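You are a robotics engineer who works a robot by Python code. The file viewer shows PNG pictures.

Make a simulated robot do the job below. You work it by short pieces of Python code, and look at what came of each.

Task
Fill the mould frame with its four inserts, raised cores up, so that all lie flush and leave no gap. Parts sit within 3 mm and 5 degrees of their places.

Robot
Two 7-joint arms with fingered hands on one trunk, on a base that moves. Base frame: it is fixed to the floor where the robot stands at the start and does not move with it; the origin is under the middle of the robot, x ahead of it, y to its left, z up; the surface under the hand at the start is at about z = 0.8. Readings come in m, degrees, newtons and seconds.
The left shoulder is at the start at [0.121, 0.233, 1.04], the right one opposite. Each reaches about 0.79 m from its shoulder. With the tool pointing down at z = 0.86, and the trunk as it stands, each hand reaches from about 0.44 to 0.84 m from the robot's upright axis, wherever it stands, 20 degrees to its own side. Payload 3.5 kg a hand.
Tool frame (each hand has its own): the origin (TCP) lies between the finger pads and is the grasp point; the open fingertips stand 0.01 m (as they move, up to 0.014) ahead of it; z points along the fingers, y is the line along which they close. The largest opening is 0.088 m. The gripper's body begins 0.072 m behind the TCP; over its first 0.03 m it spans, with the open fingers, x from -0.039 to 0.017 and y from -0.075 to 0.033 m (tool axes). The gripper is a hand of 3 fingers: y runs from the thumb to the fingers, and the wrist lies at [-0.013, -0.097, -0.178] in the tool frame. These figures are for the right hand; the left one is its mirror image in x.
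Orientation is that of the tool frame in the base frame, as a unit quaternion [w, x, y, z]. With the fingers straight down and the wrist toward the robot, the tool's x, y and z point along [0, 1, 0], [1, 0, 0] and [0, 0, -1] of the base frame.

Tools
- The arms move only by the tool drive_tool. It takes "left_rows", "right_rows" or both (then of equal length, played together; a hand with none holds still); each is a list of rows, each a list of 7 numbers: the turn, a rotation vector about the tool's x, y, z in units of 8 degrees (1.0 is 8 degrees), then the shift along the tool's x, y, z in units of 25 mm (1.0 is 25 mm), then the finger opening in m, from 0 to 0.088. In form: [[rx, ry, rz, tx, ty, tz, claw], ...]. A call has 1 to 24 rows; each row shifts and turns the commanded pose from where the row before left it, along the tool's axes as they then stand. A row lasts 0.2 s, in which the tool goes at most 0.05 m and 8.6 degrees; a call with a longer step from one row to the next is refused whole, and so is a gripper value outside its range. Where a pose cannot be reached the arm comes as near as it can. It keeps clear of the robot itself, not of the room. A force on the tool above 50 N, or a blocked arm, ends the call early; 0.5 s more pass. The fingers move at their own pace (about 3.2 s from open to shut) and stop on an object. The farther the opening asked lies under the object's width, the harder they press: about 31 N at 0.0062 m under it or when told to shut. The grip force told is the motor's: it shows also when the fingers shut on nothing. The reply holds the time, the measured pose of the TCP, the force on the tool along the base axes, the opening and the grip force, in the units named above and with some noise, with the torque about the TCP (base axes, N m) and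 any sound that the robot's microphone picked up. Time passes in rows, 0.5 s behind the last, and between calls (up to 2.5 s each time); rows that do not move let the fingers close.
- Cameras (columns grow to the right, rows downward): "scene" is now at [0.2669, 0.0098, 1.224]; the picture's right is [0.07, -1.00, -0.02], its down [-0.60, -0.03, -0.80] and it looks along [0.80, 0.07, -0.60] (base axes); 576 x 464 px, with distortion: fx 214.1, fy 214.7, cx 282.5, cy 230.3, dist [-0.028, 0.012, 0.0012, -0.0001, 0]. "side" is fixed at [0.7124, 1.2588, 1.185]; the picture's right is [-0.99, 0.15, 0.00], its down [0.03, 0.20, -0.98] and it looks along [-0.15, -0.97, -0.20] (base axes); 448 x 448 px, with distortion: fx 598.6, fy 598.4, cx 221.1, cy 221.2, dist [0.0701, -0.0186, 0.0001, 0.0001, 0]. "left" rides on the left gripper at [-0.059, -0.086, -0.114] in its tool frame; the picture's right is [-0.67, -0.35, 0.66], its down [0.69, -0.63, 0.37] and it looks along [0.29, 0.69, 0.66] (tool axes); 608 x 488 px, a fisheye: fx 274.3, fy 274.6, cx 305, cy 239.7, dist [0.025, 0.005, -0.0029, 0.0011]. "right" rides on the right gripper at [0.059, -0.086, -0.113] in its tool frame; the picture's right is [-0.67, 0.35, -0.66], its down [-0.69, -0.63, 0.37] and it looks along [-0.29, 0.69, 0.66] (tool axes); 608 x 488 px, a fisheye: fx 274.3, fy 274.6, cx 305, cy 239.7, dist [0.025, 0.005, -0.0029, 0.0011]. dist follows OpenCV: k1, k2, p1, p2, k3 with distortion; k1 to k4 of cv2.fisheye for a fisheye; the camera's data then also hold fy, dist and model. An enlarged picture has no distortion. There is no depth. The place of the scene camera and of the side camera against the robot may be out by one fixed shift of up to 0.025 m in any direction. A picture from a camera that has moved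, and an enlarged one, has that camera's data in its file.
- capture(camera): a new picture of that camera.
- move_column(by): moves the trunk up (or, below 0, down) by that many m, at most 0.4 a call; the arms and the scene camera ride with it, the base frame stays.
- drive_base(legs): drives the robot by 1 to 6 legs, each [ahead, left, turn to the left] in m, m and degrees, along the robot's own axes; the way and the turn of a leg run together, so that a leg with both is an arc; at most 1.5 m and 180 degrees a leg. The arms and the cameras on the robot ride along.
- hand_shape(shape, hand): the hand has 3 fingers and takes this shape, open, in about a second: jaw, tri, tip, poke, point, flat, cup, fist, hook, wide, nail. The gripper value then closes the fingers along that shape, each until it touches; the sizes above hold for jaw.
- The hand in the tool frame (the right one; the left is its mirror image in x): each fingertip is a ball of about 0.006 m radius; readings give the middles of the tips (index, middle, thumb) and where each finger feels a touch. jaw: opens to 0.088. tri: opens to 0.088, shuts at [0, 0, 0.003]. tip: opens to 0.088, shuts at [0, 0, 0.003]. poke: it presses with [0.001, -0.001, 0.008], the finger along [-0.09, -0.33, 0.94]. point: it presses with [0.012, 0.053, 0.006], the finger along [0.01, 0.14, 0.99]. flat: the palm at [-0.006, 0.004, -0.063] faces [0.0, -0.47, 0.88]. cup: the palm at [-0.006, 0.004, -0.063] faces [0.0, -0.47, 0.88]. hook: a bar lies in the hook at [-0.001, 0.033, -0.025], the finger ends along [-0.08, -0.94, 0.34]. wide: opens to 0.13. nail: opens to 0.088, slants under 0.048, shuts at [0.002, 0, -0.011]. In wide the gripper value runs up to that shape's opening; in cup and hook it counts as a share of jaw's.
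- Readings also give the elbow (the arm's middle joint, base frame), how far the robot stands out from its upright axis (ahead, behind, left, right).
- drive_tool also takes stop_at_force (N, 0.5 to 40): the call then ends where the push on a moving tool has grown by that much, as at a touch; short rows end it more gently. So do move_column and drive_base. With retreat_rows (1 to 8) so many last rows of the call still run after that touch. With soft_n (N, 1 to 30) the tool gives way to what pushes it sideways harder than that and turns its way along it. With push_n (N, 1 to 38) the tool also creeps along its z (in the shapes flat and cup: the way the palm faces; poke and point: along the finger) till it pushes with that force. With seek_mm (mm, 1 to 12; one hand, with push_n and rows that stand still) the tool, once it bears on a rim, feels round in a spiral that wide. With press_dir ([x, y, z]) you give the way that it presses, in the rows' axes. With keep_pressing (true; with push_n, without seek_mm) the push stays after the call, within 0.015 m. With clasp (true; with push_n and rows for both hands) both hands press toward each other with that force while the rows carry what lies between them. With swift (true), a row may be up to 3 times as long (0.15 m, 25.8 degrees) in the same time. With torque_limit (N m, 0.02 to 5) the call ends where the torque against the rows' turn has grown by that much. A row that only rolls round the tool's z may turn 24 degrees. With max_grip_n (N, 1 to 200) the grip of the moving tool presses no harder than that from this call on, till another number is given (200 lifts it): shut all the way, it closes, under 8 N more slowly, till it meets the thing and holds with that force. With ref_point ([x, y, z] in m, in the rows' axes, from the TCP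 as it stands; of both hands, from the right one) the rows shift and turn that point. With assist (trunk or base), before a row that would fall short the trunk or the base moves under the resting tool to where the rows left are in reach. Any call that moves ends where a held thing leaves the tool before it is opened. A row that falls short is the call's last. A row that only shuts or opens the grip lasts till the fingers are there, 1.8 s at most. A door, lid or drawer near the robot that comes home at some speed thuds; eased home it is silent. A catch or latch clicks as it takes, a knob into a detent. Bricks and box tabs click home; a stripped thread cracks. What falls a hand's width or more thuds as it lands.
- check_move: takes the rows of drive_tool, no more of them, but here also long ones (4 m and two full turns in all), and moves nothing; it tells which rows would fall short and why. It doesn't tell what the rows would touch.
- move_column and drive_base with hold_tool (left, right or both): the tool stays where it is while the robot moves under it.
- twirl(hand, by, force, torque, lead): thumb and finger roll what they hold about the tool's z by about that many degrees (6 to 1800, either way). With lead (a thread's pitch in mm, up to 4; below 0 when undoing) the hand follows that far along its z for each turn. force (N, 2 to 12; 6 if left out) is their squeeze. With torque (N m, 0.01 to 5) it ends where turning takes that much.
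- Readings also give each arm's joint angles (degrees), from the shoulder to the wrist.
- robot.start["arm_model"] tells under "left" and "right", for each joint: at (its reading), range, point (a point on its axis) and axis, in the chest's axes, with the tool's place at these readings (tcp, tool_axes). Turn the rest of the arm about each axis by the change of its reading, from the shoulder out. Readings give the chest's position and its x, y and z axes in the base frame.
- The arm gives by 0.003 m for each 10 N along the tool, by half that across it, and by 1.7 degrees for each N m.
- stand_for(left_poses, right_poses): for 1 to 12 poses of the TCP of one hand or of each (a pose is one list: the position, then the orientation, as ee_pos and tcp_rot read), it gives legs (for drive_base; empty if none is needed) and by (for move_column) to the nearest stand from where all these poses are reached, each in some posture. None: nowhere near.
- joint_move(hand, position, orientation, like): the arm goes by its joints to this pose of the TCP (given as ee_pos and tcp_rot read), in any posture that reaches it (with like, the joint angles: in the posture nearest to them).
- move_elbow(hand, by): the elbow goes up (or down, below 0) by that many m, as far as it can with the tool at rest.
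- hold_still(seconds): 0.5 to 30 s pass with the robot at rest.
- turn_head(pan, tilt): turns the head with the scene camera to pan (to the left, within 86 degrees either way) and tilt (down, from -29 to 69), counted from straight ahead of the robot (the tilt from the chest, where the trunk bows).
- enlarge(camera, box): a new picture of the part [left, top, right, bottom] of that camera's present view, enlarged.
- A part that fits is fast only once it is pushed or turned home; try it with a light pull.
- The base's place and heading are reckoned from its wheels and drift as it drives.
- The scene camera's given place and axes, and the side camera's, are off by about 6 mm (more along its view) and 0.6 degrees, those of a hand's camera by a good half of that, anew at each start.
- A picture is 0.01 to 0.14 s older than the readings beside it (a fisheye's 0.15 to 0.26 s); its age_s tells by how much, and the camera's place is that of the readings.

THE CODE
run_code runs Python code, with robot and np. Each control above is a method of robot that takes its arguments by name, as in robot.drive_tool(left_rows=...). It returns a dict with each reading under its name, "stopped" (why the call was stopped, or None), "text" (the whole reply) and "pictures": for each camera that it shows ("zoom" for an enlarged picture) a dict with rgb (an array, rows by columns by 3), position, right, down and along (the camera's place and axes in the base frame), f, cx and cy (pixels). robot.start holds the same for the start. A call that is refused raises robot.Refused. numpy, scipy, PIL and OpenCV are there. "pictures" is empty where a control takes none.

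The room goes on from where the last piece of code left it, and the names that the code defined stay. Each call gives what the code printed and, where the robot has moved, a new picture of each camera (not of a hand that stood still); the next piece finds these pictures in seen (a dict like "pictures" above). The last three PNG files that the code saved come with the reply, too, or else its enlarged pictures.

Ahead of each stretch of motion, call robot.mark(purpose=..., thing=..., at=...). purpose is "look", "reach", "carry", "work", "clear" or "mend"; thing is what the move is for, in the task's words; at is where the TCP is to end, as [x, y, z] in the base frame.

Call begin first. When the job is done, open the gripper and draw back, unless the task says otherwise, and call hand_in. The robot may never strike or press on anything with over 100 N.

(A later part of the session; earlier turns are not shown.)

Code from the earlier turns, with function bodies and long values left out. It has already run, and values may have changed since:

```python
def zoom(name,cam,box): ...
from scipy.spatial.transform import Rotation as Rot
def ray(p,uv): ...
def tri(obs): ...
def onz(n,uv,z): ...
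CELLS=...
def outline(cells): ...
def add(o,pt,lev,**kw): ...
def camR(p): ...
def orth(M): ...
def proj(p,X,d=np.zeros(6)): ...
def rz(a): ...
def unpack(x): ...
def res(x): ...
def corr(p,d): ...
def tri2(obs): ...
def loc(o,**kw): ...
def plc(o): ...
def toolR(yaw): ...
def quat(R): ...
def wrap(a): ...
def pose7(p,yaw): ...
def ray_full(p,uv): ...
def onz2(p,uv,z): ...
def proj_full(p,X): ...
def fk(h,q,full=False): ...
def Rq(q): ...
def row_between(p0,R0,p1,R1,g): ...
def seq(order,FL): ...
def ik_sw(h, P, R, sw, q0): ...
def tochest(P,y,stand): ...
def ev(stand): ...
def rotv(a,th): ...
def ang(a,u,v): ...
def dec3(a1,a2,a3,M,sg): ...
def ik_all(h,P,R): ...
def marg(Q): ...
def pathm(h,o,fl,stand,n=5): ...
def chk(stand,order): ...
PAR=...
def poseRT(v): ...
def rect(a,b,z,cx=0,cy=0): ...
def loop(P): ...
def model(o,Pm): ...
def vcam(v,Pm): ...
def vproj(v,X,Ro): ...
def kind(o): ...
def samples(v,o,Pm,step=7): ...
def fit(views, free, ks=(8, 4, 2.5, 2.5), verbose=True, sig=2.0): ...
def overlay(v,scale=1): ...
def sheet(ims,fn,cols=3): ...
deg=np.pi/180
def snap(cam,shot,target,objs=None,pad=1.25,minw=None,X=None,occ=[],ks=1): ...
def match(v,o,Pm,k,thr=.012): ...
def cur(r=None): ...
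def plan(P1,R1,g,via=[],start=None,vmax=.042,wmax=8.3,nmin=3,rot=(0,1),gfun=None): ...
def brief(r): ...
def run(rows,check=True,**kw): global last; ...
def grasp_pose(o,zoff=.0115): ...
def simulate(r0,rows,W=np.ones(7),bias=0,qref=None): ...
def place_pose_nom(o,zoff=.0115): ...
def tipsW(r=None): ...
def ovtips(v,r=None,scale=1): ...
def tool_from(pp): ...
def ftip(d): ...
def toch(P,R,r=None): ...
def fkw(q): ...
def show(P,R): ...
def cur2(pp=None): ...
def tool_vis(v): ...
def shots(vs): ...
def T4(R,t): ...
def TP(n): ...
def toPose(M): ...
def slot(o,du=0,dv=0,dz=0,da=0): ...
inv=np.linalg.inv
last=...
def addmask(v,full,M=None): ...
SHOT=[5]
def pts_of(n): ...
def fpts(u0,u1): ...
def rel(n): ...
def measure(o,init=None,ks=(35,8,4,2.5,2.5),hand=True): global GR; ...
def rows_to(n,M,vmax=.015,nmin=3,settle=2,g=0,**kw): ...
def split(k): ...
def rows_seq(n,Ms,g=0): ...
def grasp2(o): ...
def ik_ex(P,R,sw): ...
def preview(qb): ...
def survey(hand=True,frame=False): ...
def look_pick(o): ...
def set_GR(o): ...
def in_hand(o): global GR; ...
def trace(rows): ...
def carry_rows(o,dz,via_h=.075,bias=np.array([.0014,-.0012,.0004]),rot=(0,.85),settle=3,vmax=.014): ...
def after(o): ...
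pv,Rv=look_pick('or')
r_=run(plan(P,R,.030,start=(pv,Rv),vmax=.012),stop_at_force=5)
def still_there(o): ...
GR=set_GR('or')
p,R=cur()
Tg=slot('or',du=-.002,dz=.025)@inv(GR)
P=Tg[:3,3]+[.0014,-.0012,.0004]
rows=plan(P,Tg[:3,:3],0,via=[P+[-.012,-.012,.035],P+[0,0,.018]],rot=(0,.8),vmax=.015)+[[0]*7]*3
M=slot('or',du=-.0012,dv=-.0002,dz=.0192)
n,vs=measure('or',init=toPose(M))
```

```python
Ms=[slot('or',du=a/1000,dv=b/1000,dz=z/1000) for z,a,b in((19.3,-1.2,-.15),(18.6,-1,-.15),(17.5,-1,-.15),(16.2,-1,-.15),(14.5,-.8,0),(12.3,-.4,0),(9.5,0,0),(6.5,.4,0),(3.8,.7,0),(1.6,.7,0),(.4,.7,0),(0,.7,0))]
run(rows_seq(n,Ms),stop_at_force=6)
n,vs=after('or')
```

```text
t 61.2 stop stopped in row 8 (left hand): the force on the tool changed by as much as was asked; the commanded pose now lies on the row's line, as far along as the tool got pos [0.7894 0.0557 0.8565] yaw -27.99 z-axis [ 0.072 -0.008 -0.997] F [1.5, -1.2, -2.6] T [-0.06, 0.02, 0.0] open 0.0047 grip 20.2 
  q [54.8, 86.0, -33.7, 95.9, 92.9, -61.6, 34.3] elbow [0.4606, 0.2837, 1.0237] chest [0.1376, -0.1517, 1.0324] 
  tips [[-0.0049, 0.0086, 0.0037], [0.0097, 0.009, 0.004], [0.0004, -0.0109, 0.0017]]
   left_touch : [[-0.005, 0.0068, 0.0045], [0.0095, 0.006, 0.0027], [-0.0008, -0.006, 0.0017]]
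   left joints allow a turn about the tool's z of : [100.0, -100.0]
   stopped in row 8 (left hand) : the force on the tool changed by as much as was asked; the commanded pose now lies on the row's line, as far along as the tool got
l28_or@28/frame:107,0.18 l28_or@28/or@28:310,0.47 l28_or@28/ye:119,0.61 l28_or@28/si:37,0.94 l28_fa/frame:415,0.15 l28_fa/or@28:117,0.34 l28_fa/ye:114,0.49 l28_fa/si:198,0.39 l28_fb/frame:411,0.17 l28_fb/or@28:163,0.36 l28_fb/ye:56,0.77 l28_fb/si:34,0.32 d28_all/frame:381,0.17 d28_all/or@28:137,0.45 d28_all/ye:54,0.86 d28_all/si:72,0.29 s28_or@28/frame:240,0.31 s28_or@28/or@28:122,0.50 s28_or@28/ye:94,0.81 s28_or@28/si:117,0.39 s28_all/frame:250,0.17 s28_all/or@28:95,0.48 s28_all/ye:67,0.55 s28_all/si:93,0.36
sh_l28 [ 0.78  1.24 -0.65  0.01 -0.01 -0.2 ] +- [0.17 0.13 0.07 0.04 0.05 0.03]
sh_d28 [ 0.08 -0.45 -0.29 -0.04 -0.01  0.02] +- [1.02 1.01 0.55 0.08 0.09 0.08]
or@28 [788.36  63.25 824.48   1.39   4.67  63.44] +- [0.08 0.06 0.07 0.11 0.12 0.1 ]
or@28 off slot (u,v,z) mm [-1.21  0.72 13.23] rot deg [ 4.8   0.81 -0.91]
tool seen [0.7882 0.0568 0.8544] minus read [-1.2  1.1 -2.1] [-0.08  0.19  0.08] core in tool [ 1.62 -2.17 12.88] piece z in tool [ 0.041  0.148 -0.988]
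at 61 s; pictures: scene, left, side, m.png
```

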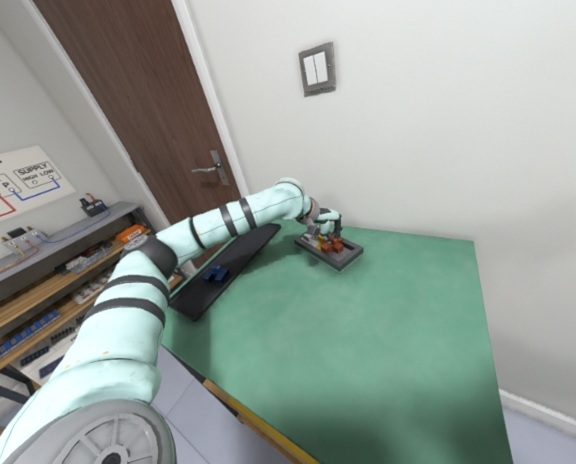

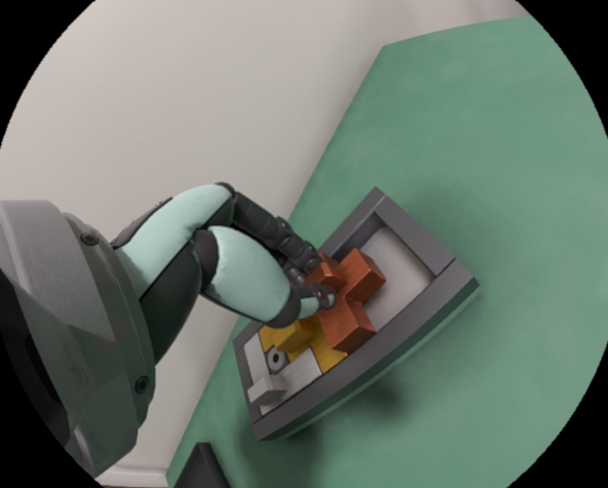

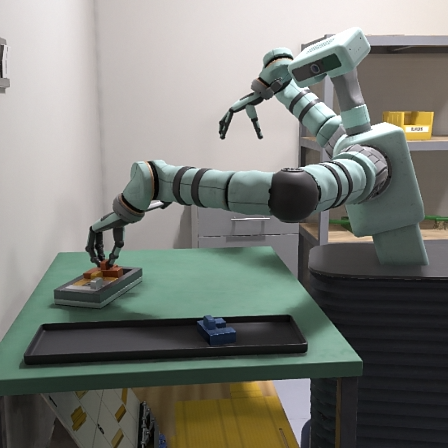

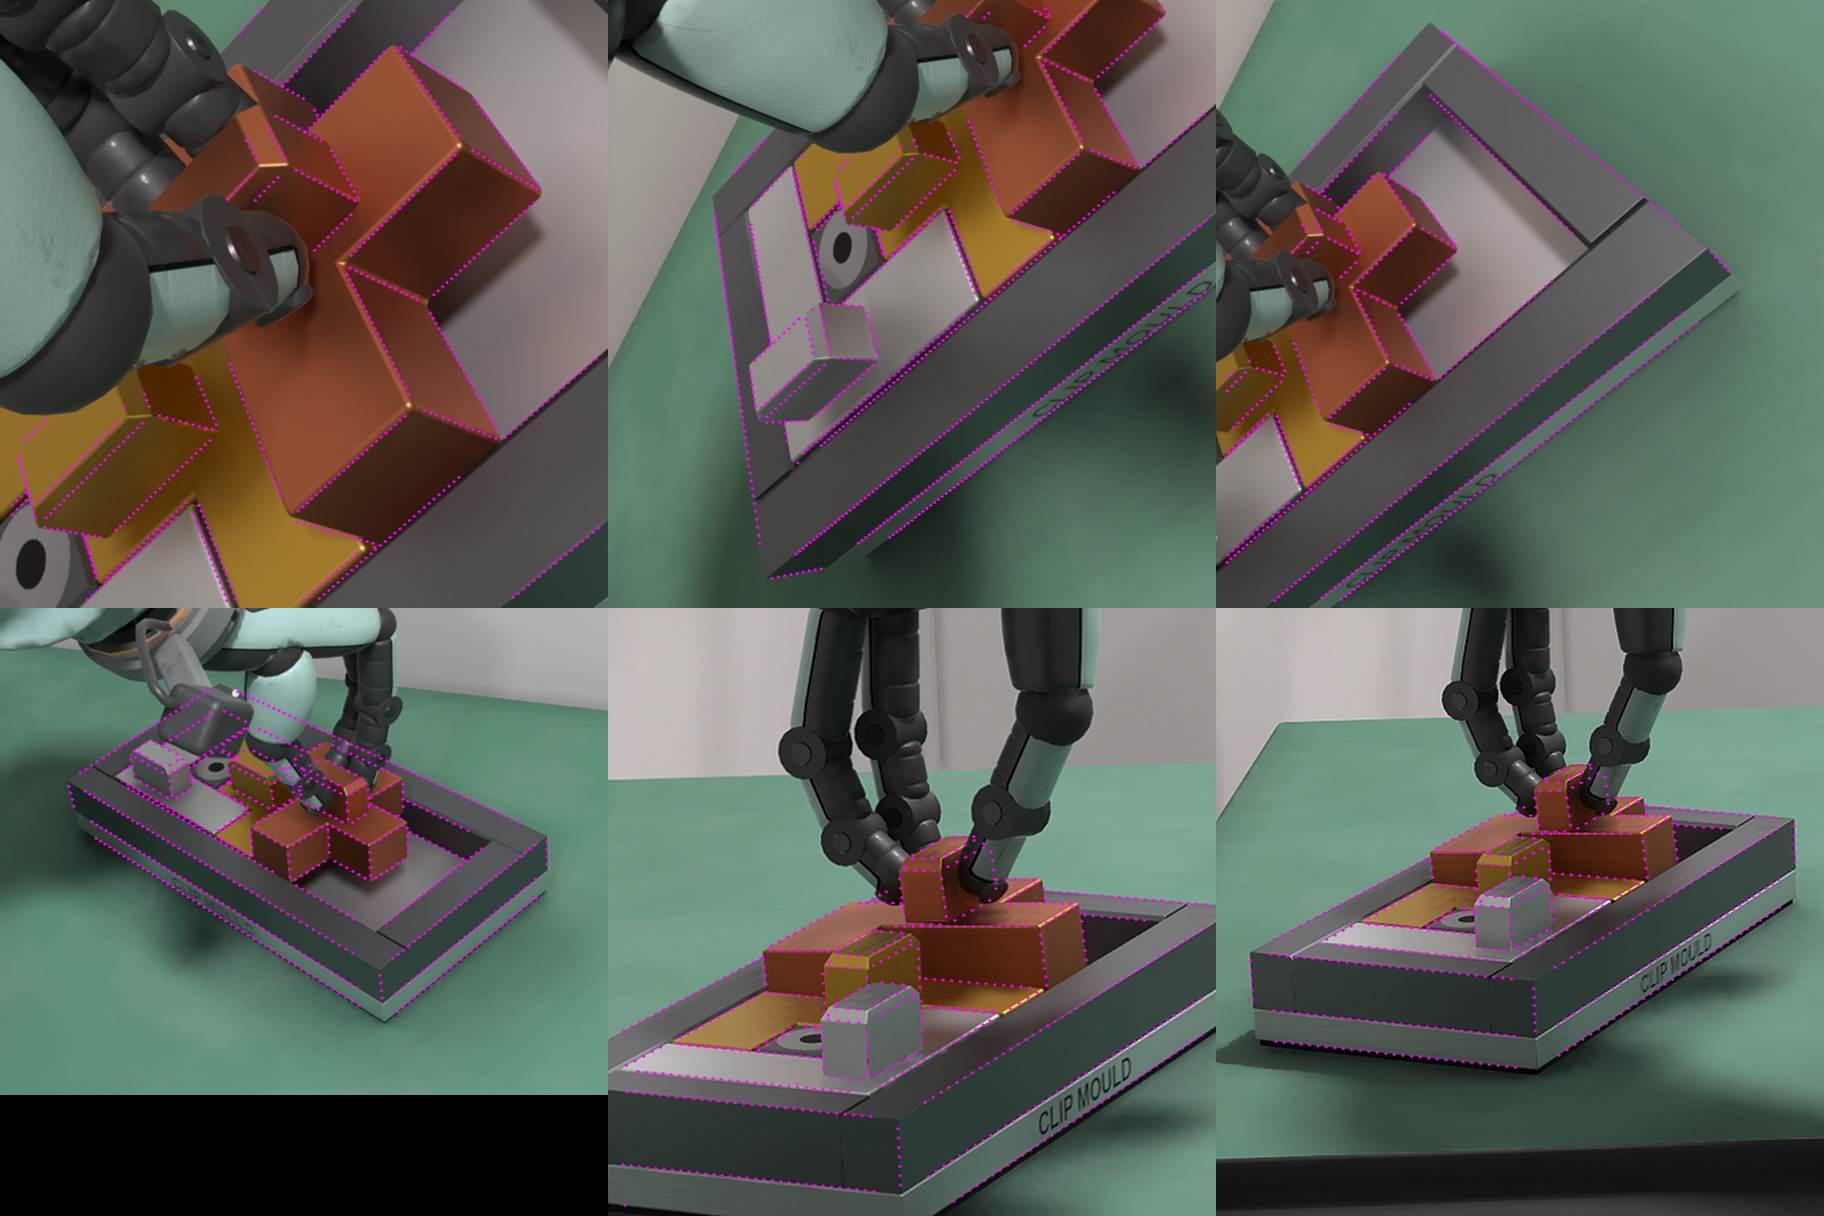

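```python
def nudge(n,d=(0,0,0),rot=(0,0,0),about=None):
    F=TP('frame');M=inv(F)@TP(n);c=PAR['geo'][0]
    a=(M@np.r_[about if about is not None else np.r_[np.mean(CELLS[kind(n)],0)*c,0],1])[:3];Rr=Rot.from_rotvec(np.radians(rot)).as_matrix()
    return F@T4(Rr,a-Rr@a+np.array(d)/1000)@M
robot.mark(purpose='mend',thing='orange insert',at=list(map(float,(slot('or')@inv(GR))[:3,3])))
M=nudge(n,(0,-1.5,.2),(-2,-.4,.5),about=[0,.0327,0])
run(rows_to(n,M,nmin=3,settle=2),stop_at_force=6)
n,vs=after('or')
```

```text
t 62.3 stop None pos [0.7897 0.057  0.8547] yaw -27.46 z-axis [ 0.103 -0.015 -0.995] F [-0.3, 0.2, -4.1] T [-0.04, 0.02, 0.0] open 0.0046 grip 19.8 
  q [53.2, 86.7, -33.1, 97.4, 90.0, -58.9, 35.6] elbow [0.4554, 0.2868, 1.0238] chest [0.1375, -0.1513, 1.0324] 
  tips [[-0.0049, 0.0086, 0.0037], [0.0097, 0.009, 0.004], [0.0004, -0.0109, 0.0017]]
   left_mean force : [-0.37, -0.35, -3.81]
   left_touch : [[-0.0056, 0.0064, 0.0038], [0.009, 0.0051, 0.0025], [-0.0003, -0.0059, 0.0025]]
   right_mean force : [0.36, 0.42, -0.12]
   left joints allow a turn about the tool's z of : [110.0, -90.0]
l29_or@29/frame:123,0.33 l29_or@29/or@29:318,0.54 l29_or@29/ye:100,0.55 l29_or@29/si:43,1.20 l29_fa/frame:438,0.12 l29_fa/or@29:121,0.35 l29_fa/ye:110,0.54 l29_fa/si:196,0.39 l29_fb/frame:412,0.15 l29_fb/or@29:162,0.33 l29_fb/ye:56,0.86 l29_fb/si:30,0.29 d29_all/frame:378,0.18 d29_all/or@29:136,0.37 d29_all/ye:48,0.87 d29_all/si:70,0.26 s29_or@29/frame:264,0.13 s29_or@29/or@29:127,0.41 s29_or@29/ye:94,0.74 s29_or@29/si:117,0.44 s29_all/frame:250,0.17 s29_all/or@29:97,0.41 s29_all/ye:70,0.60 s29_all/si:92,0.35
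sh_l29 [ 1.    1.76 -0.86  0.05  0.06 -0.2 ] +- [0.17 0.13 0.08 0.04 0.05 0.03]
sh_d29 [ 0.14 -0.39 -0.28 -0.04 -0.01  0.02] +- [1.03 1.01 0.55 0.08 0.09 0.08]
or@29 [789.56  64.12 824.13   1.26   2.72  64.33] +- [0.08 0.05 0.07 0.11 0.12 0.1 ]
or@29 off slot (u,v,z) mm [ 0.17  0.01 13.01] rot deg [ 3.    0.04 -0.02]
tool seen [0.7885 0.0576 0.8544] minus read [-1.2  0.6 -0.3] [-0.07  0.03  0.06] core in tool [ 1.71 -2.3  13.19] piece z in tool [ 0.035  0.15  -0.988]
at 62 s; pictures: scene, side, m.png
```

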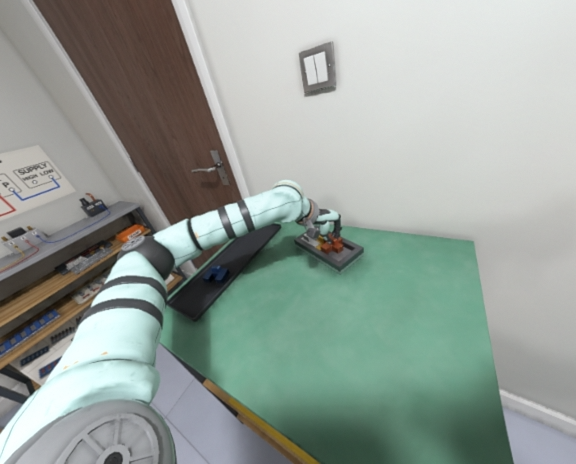

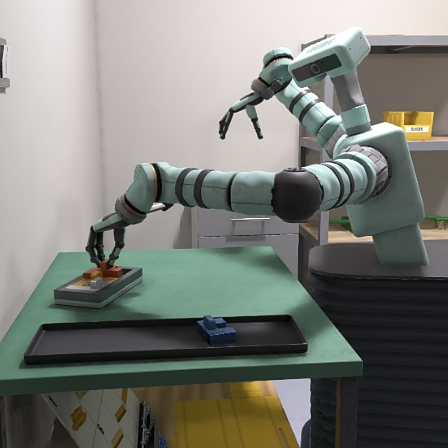

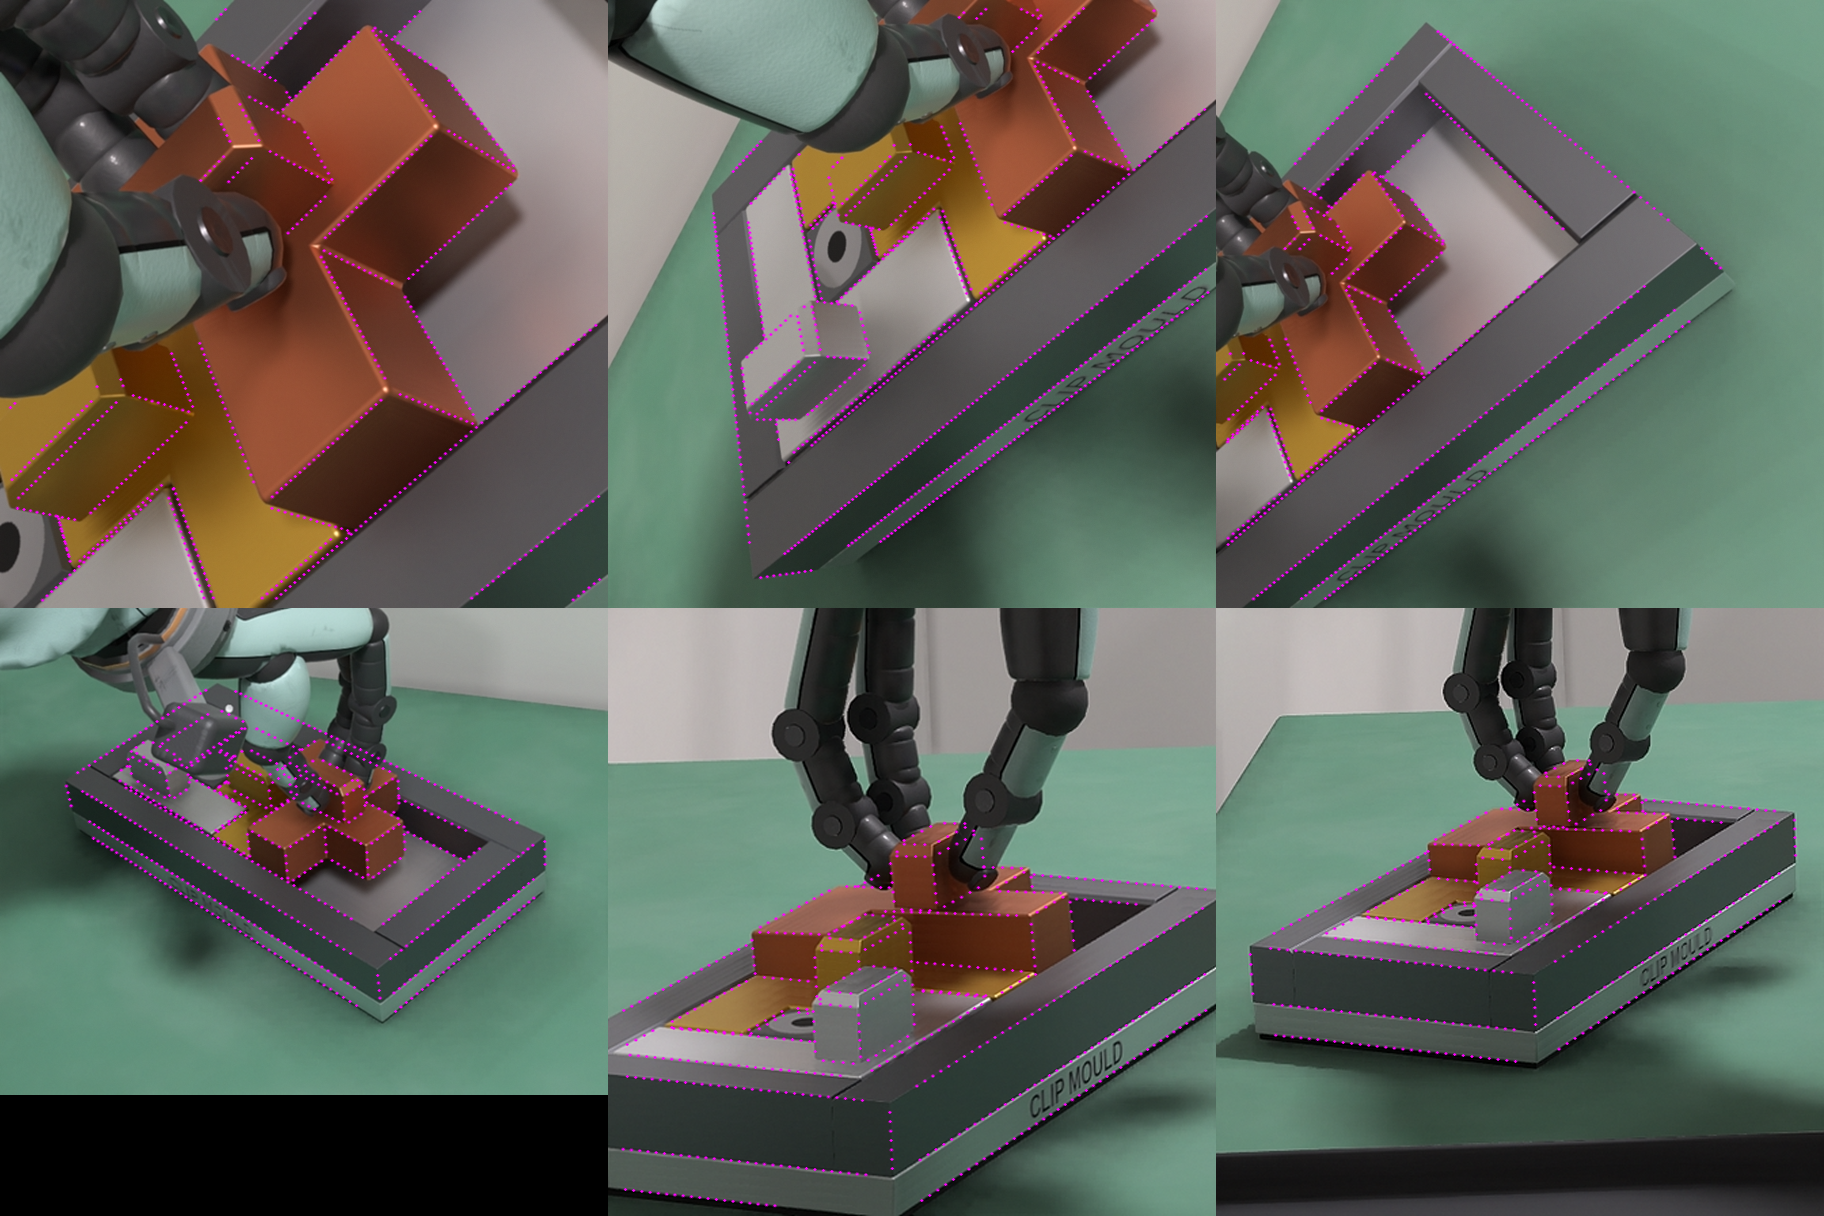

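```python
robot.mark(purpose='carry',thing='orange insert',at=list(map(float,(slot('or')@inv(GR))[:3,3])))
Ms=[nudge(n,(0,-.15*min(1,a),z-13.0),(-a,0,0)) for z,a in((12.8,.7),(12.3,1.6),(11.6,2.4),(10.6,2.7),(9,2.7),(7,2.7),(5,2.7),(3,2.7),(1.4,2.7),(.4,2.7),(0,2.7))]
run(rows_seq(n,Ms),stop_at_force=6)
n,vs=after('or')
```

```text
t 64.9 stop None pos [0.788  0.0568 0.8444] yaw -27.40 z-axis [ 0.143 -0.032 -0.989] F [-1.2, 0.2, -2.1] T [0.02, 0.08, 0.05] open 0.0039 grip 20.4 
  q [49.5, 87.1, -32.4, 99.1, 85.0, -53.3, 36.7] elbow [0.4493, 0.2925, 1.0185] chest [0.1373, -0.1514, 1.0325] 
  tips [[-0.0063, 0.0075, 0.0043], [0.0094, 0.0082, 0.0029], [-0.0003, -0.0114, 0.002]]
   left_touch : [[-0.0058, 0.0056, 0.004], [0.0101, 0.0041, 0.0032], [0.0004, -0.0082, 0.0027]]
   left joints allow a turn about the tool's z of : [130.0, -90.0]
l30_or@30/frame:174,0.19 l30_or@30/or@30:293,0.64 l30_or@30/ye:94,0.43 l30_or@30/si:30,0.92 l30_fa/frame:446,0.13 l30_fa/or@30:109,0.35 l30_fa/ye:111,0.68 l30_fa/si:189,0.51 l30_fb/frame:416,0.13 l30_fb/or@30:141,0.31 l30_fb/ye:56,0.91 l30_fb/si:27,0.54 d30_all/frame:378,0.19 d30_all/or@30:129,0.48 d30_all/ye:56,0.65 d30_all/si:51,0.36 s30_or@30/frame:309,0.13 s30_or@30/or@30:93,0.44 s30_or@30/ye:91,0.65 s30_or@30/si:115,0.47 s30_all/frame:275,0.18 s30_all/or@30:68,0.39 s30_all/ye:67,0.54 s30_all/si:95,0.39
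sh_l30 [ 1.51  2.84 -0.74  0.13 -0.04 -0.1 ] +- [0.14 0.11 0.07 0.04 0.04 0.03]
sh_d30 [-0.04 -0.64 -0.65 -0.05 -0.02  0.03] +- [1.03 1.03 0.59 0.08 0.09 0.08]
or@30 [789.54  63.76 812.33  -0.31  -1.21  64.52] +- [0.09 0.05 0.07 0.11 0.14 0.1 ]
or@30 off slot (u,v,z) mm [-0.15 -0.14  1.55] rot deg [-1.22 -0.24  0.17]
tool seen [0.7871 0.0576 0.8428] minus read [-0.9  0.8 -1.6] [-0.18 -0.03  0.05] core in tool [ 1.9  -2.83 13.33] piece z in tool [ 0.03   0.123 -0.992]
at 65 s; pictures: scene, left, side, m.png
```

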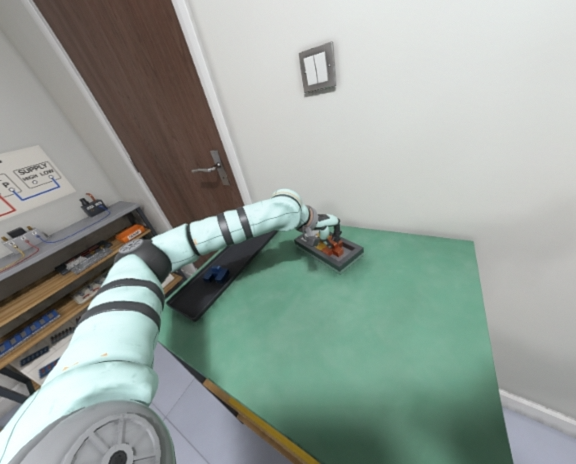

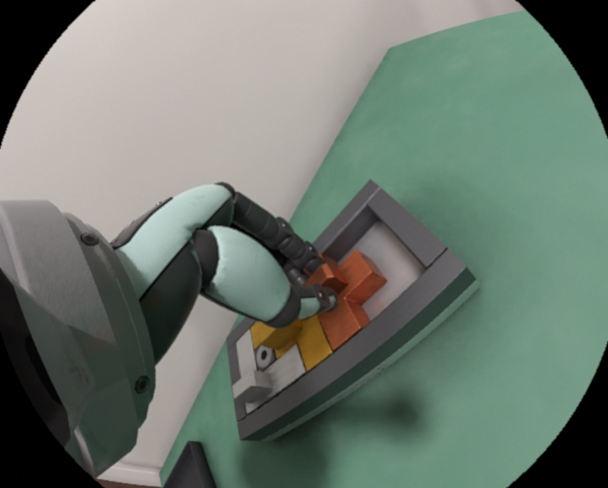

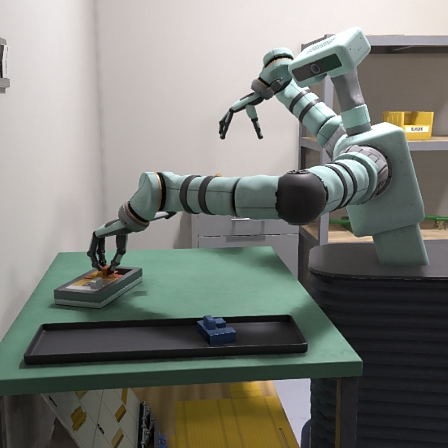

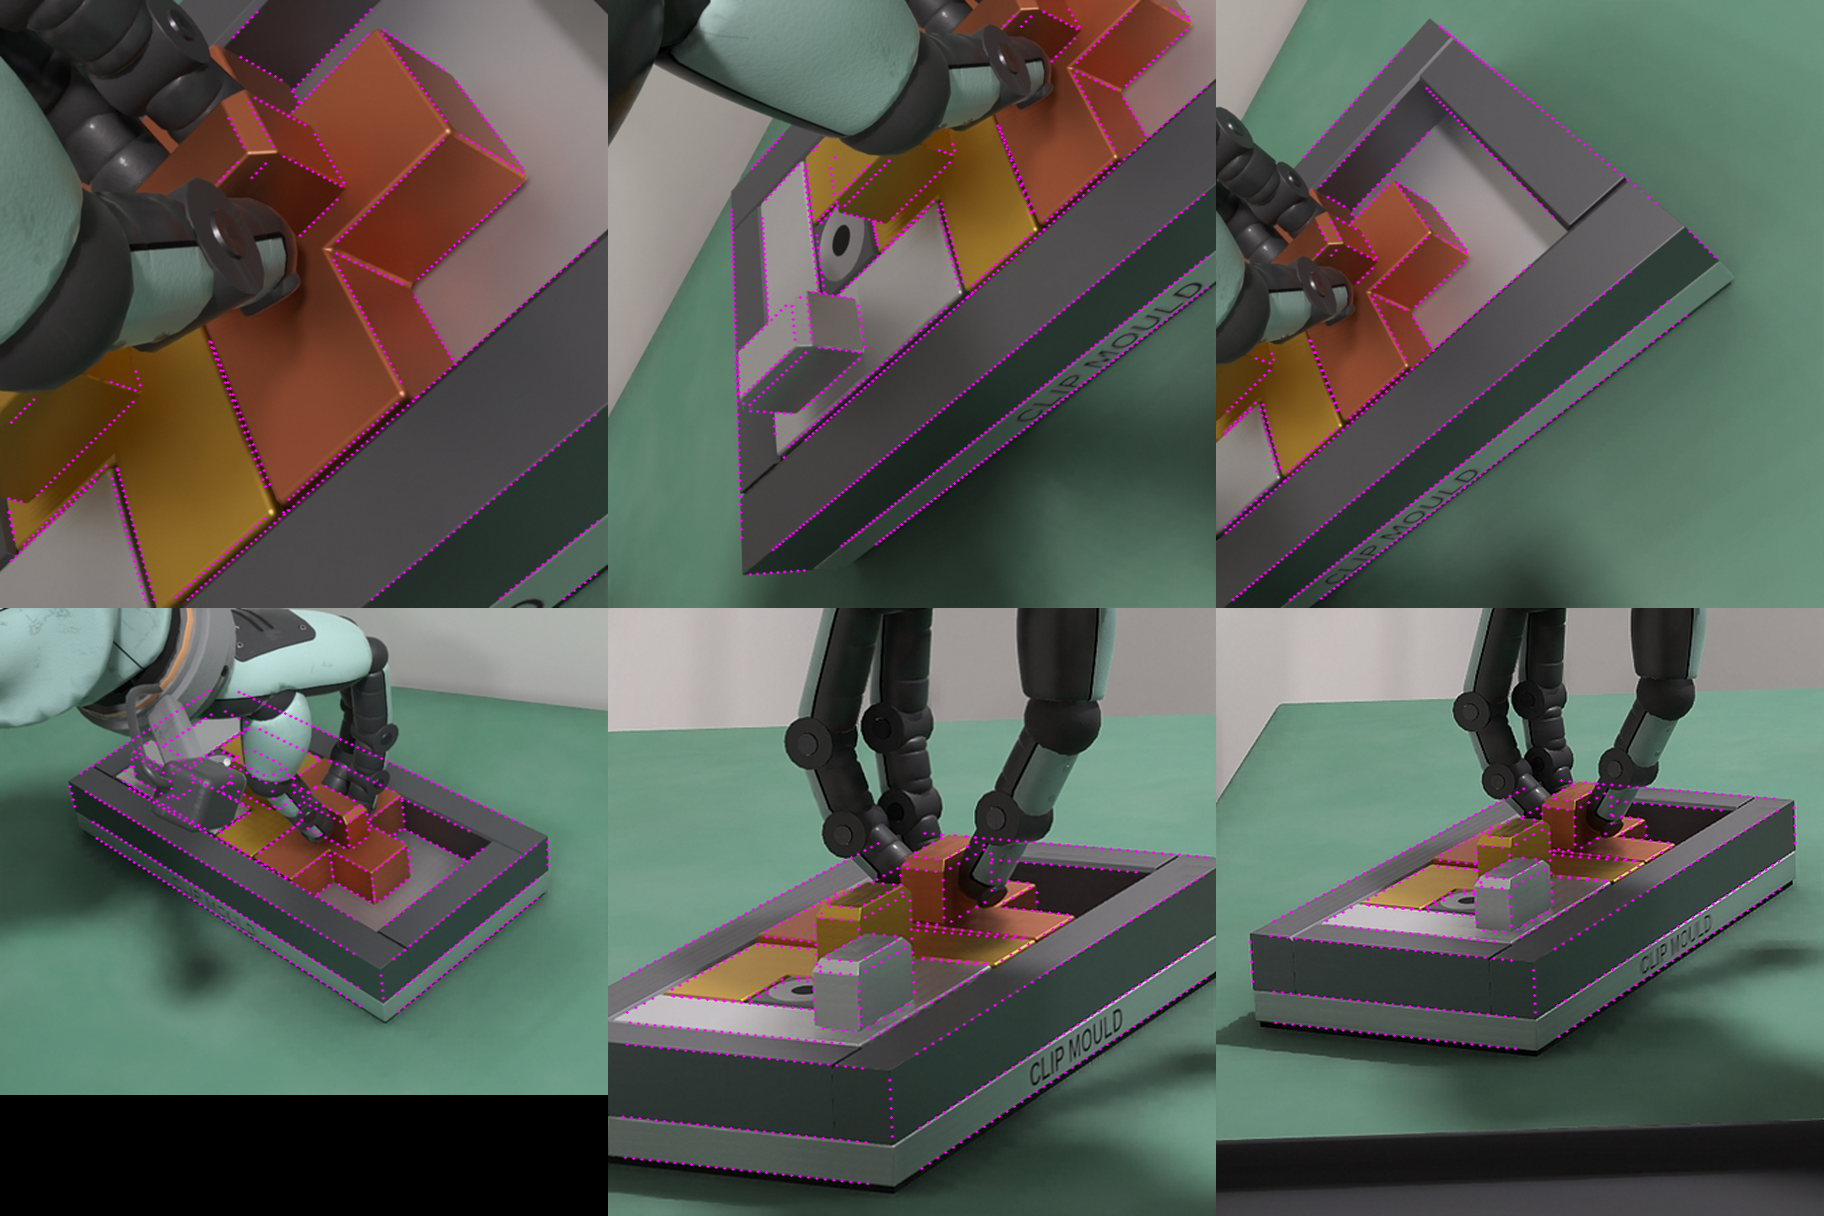

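```python
M=nudge(n,(.8,.1,-1.0),(.6,0,0))
run(rows_to(n,M,nmin=2,settle=1),stop_at_force=7)
n,vs=after('or')
```

```text
t 65.9 stop None pos [0.7885 0.0568 0.8432] yaw -27.45 z-axis [ 0.136 -0.027 -0.99 ] F [2.7, -0.8, -2.2] T [0.01, 0.03, 0.08] open 0.0033 grip 19.7 
  q [50.0, 86.9, -32.6, 98.8, 85.5, -54.1, 36.5] elbow [0.4518, 0.2936, 1.0199] chest [0.1376, -0.1518, 1.0324] 
  tips [[-0.0071, 0.0075, 0.0039], [0.0108, 0.0084, 0.0041], [-0.0003, -0.0114, 0.002]]
   left_touch : [[-0.0076, 0.0045, 0.0037], [0.0103, 0.0042, 0.003], [0.0005, -0.0074, 0.003]]
   left joints allow a turn about the tool's z of : [120.0, -90.0]
l31_or@31/frame:170,0.22 l31_or@31/or@31:296,0.51 l31_or@31/ye:83,1.20 l31_or@31/si:37,1.41 l31_fa/frame:443,0.12 l31_fa/or@31:121,0.34 l31_fa/ye:102,1.02 l31_fa/si:189,0.50 l31_fb/frame:407,0.14 l31_fb/or@31:144,0.29 l31_fb/ye:50,0.81 l31_fb/si:27,0.40 d31_all/frame:389,0.19 d31_all/or@31:126,0.44 d31_all/ye:61,0.70 d31_all/si:59,0.30 s31_or@31/frame:305,0.38 s31_or@31/or@31:85,0.64 s31_or@31/ye:87,0.58 s31_or@31/si:118,0.53 s31_all/frame:275,0.18 s31_all/or@31:68,0.44 s31_all/ye:65,0.56 s31_all/si:95,0.42
sh_l31 [ 1.09  0.7  -0.93  0.02 -0.01 -0.19] +- [0.16 0.12 0.08 0.04 0.05 0.03]
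sh_d31 [-0.02 -0.64 -0.26 -0.06  0.    0.03] +- [1.03 1.03 0.58 0.08 0.09 0.08]
or@31 [789.1   64.3  811.41   0.09   0.34  63.48] +- [0.1  0.05 0.08 0.11 0.14 0.1 ]
or@31 off slot (u,v,z) mm [0.06 0.49 0.5 ] rot deg [ 0.34  0.07 -0.88]
tool seen [0.7875 0.058  0.8421] minus read [-1.   1.2 -1.1] [-0.06  0.01  0.1 ] core in tool [ 1.71 -3.08 13.51] piece z in tool [ 0.039  0.139 -0.99 ]
at 66 s; pictures: scene, side, m.png
```

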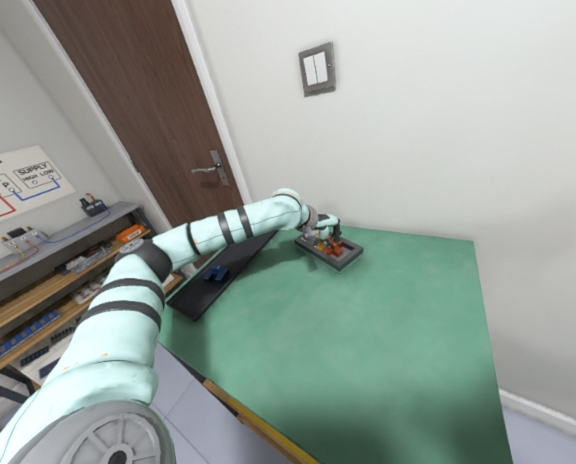

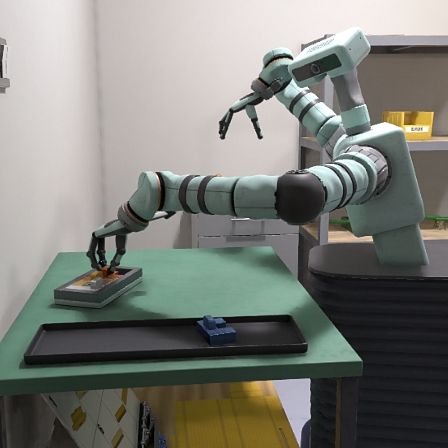

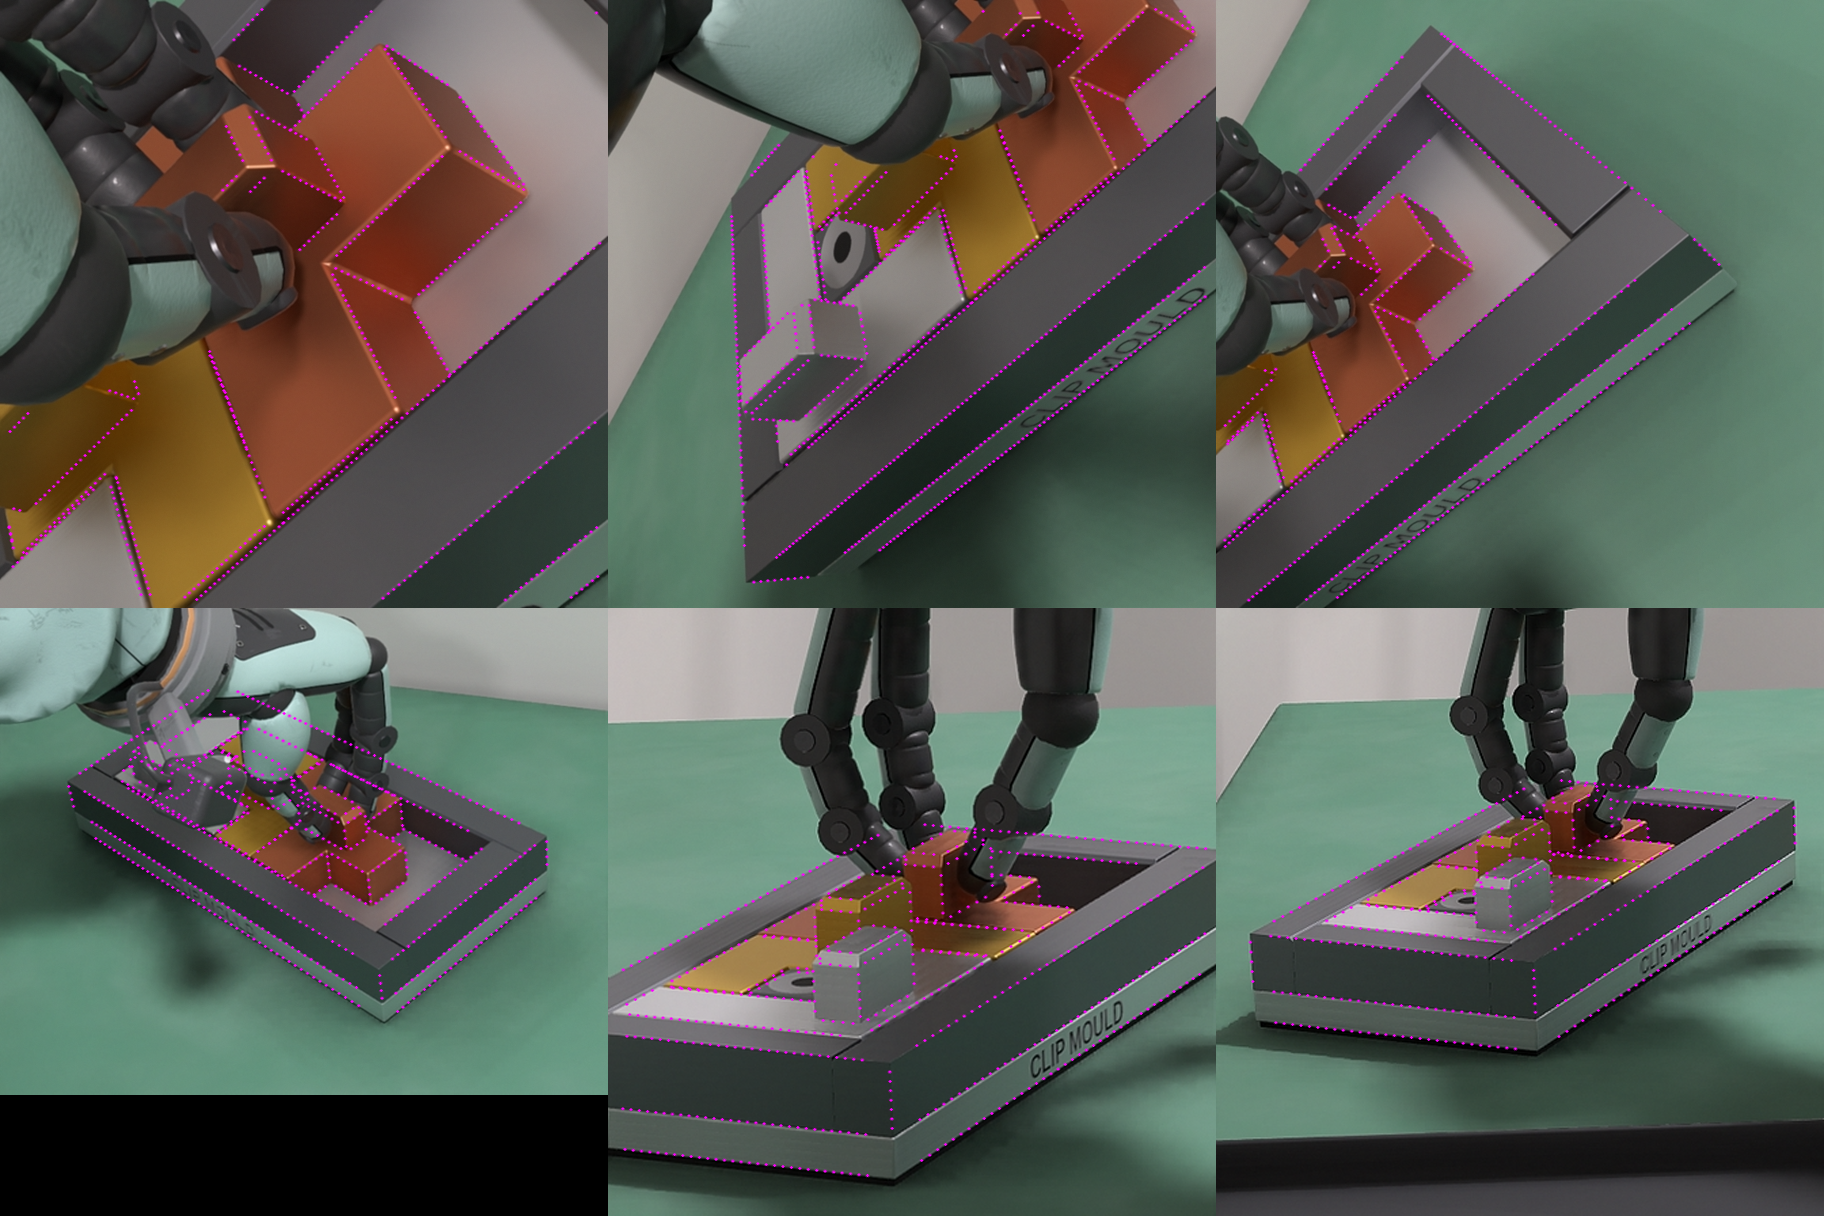

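```python
M=nudge(n,(.1,-.6,0),(0,0,.9))
run(rows_to(n,M,nmin=2,settle=1),stop_at_force=7)
n,vs=after('or')
```

```text
t 66.7 stop None pos [0.7903 0.0574 0.8436] yaw -26.62 z-axis [ 0.134 -0.023 -0.991] F [1.1, 1.2, -1.9] T [0.0, 0.03, 0.07] open 0.0033 grip 20.1 
  q [50.2, 86.9, -32.8, 98.9, 84.9, -54.6, 37.8] elbow [0.452, 0.2881, 1.0194] chest [0.1376, -0.1514, 1.0324] 
  tips [[-0.007, 0.0066, 0.0045], [0.0092, 0.0081, 0.0048], [-0.0003, -0.0114, 0.002]]
   left_touch : [[-0.0078, 0.0039, 0.0038], [0.0084, 0.0046, 0.0031], [0.0003, -0.0079, 0.0025]]
   left joints allow a turn about the tool's z of : [120.0, -90.0]
l32_or@32/frame:155,0.32 l32_or@32/or@32:311,0.53 l32_or@32/ye:86,1.16 l32_or@32/si:40,1.60 l32_fa/frame:445,0.15 l32_fa/or@32:126,0.40 l32_fa/ye:98,1.12 l32_fa/si:192,0.44 l32_fb/frame:410,0.16 l32_fb/or@32:148,0.29 l32_fb/ye:48,0.86 l32_fb/si:26,0.52 d32_all/frame:388,0.18 d32_all/or@32:127,0.41 d32_all/ye:52,0.74 d32_all/si:63,0.37 s32_or@32/frame:306,0.37 s32_or@32/or@32:86,0.61 s32_or@32/ye:89,0.57 s32_or@32/si:117,0.51 s32_all/frame:278,0.17 s32_all/or@32:67,0.51 s32_all/ye:65,0.57 s32_all/si:95,0.41
sh_l32 [ 0.7   0.87 -1.3   0.23  0.08 -0.11] +- [0.16 0.12 0.08 0.04 0.05 0.03]
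sh_d32 [-0.03 -0.72 -0.33 -0.05 -0.01  0.04] +- [1.03 1.03 0.59 0.09 0.09 0.08]
or@32 [789.07  64.3  811.42   0.1    0.44  63.45] +- [0.1  0.05 0.08 0.11 0.14 0.09]
or@32 off slot (u,v,z) mm [0.04 0.52 0.5 ] rot deg [ 0.44  0.1  -0.91]
tool seen [0.788  0.059  0.8423] minus read [-2.3  1.6 -1.3] [-0.14 -0.05 -0.21] core in tool [ 0.57 -3.07 13.67] piece z in tool [ 0.039  0.14  -0.989]
at 67 s; pictures: scene, side, m.png
```

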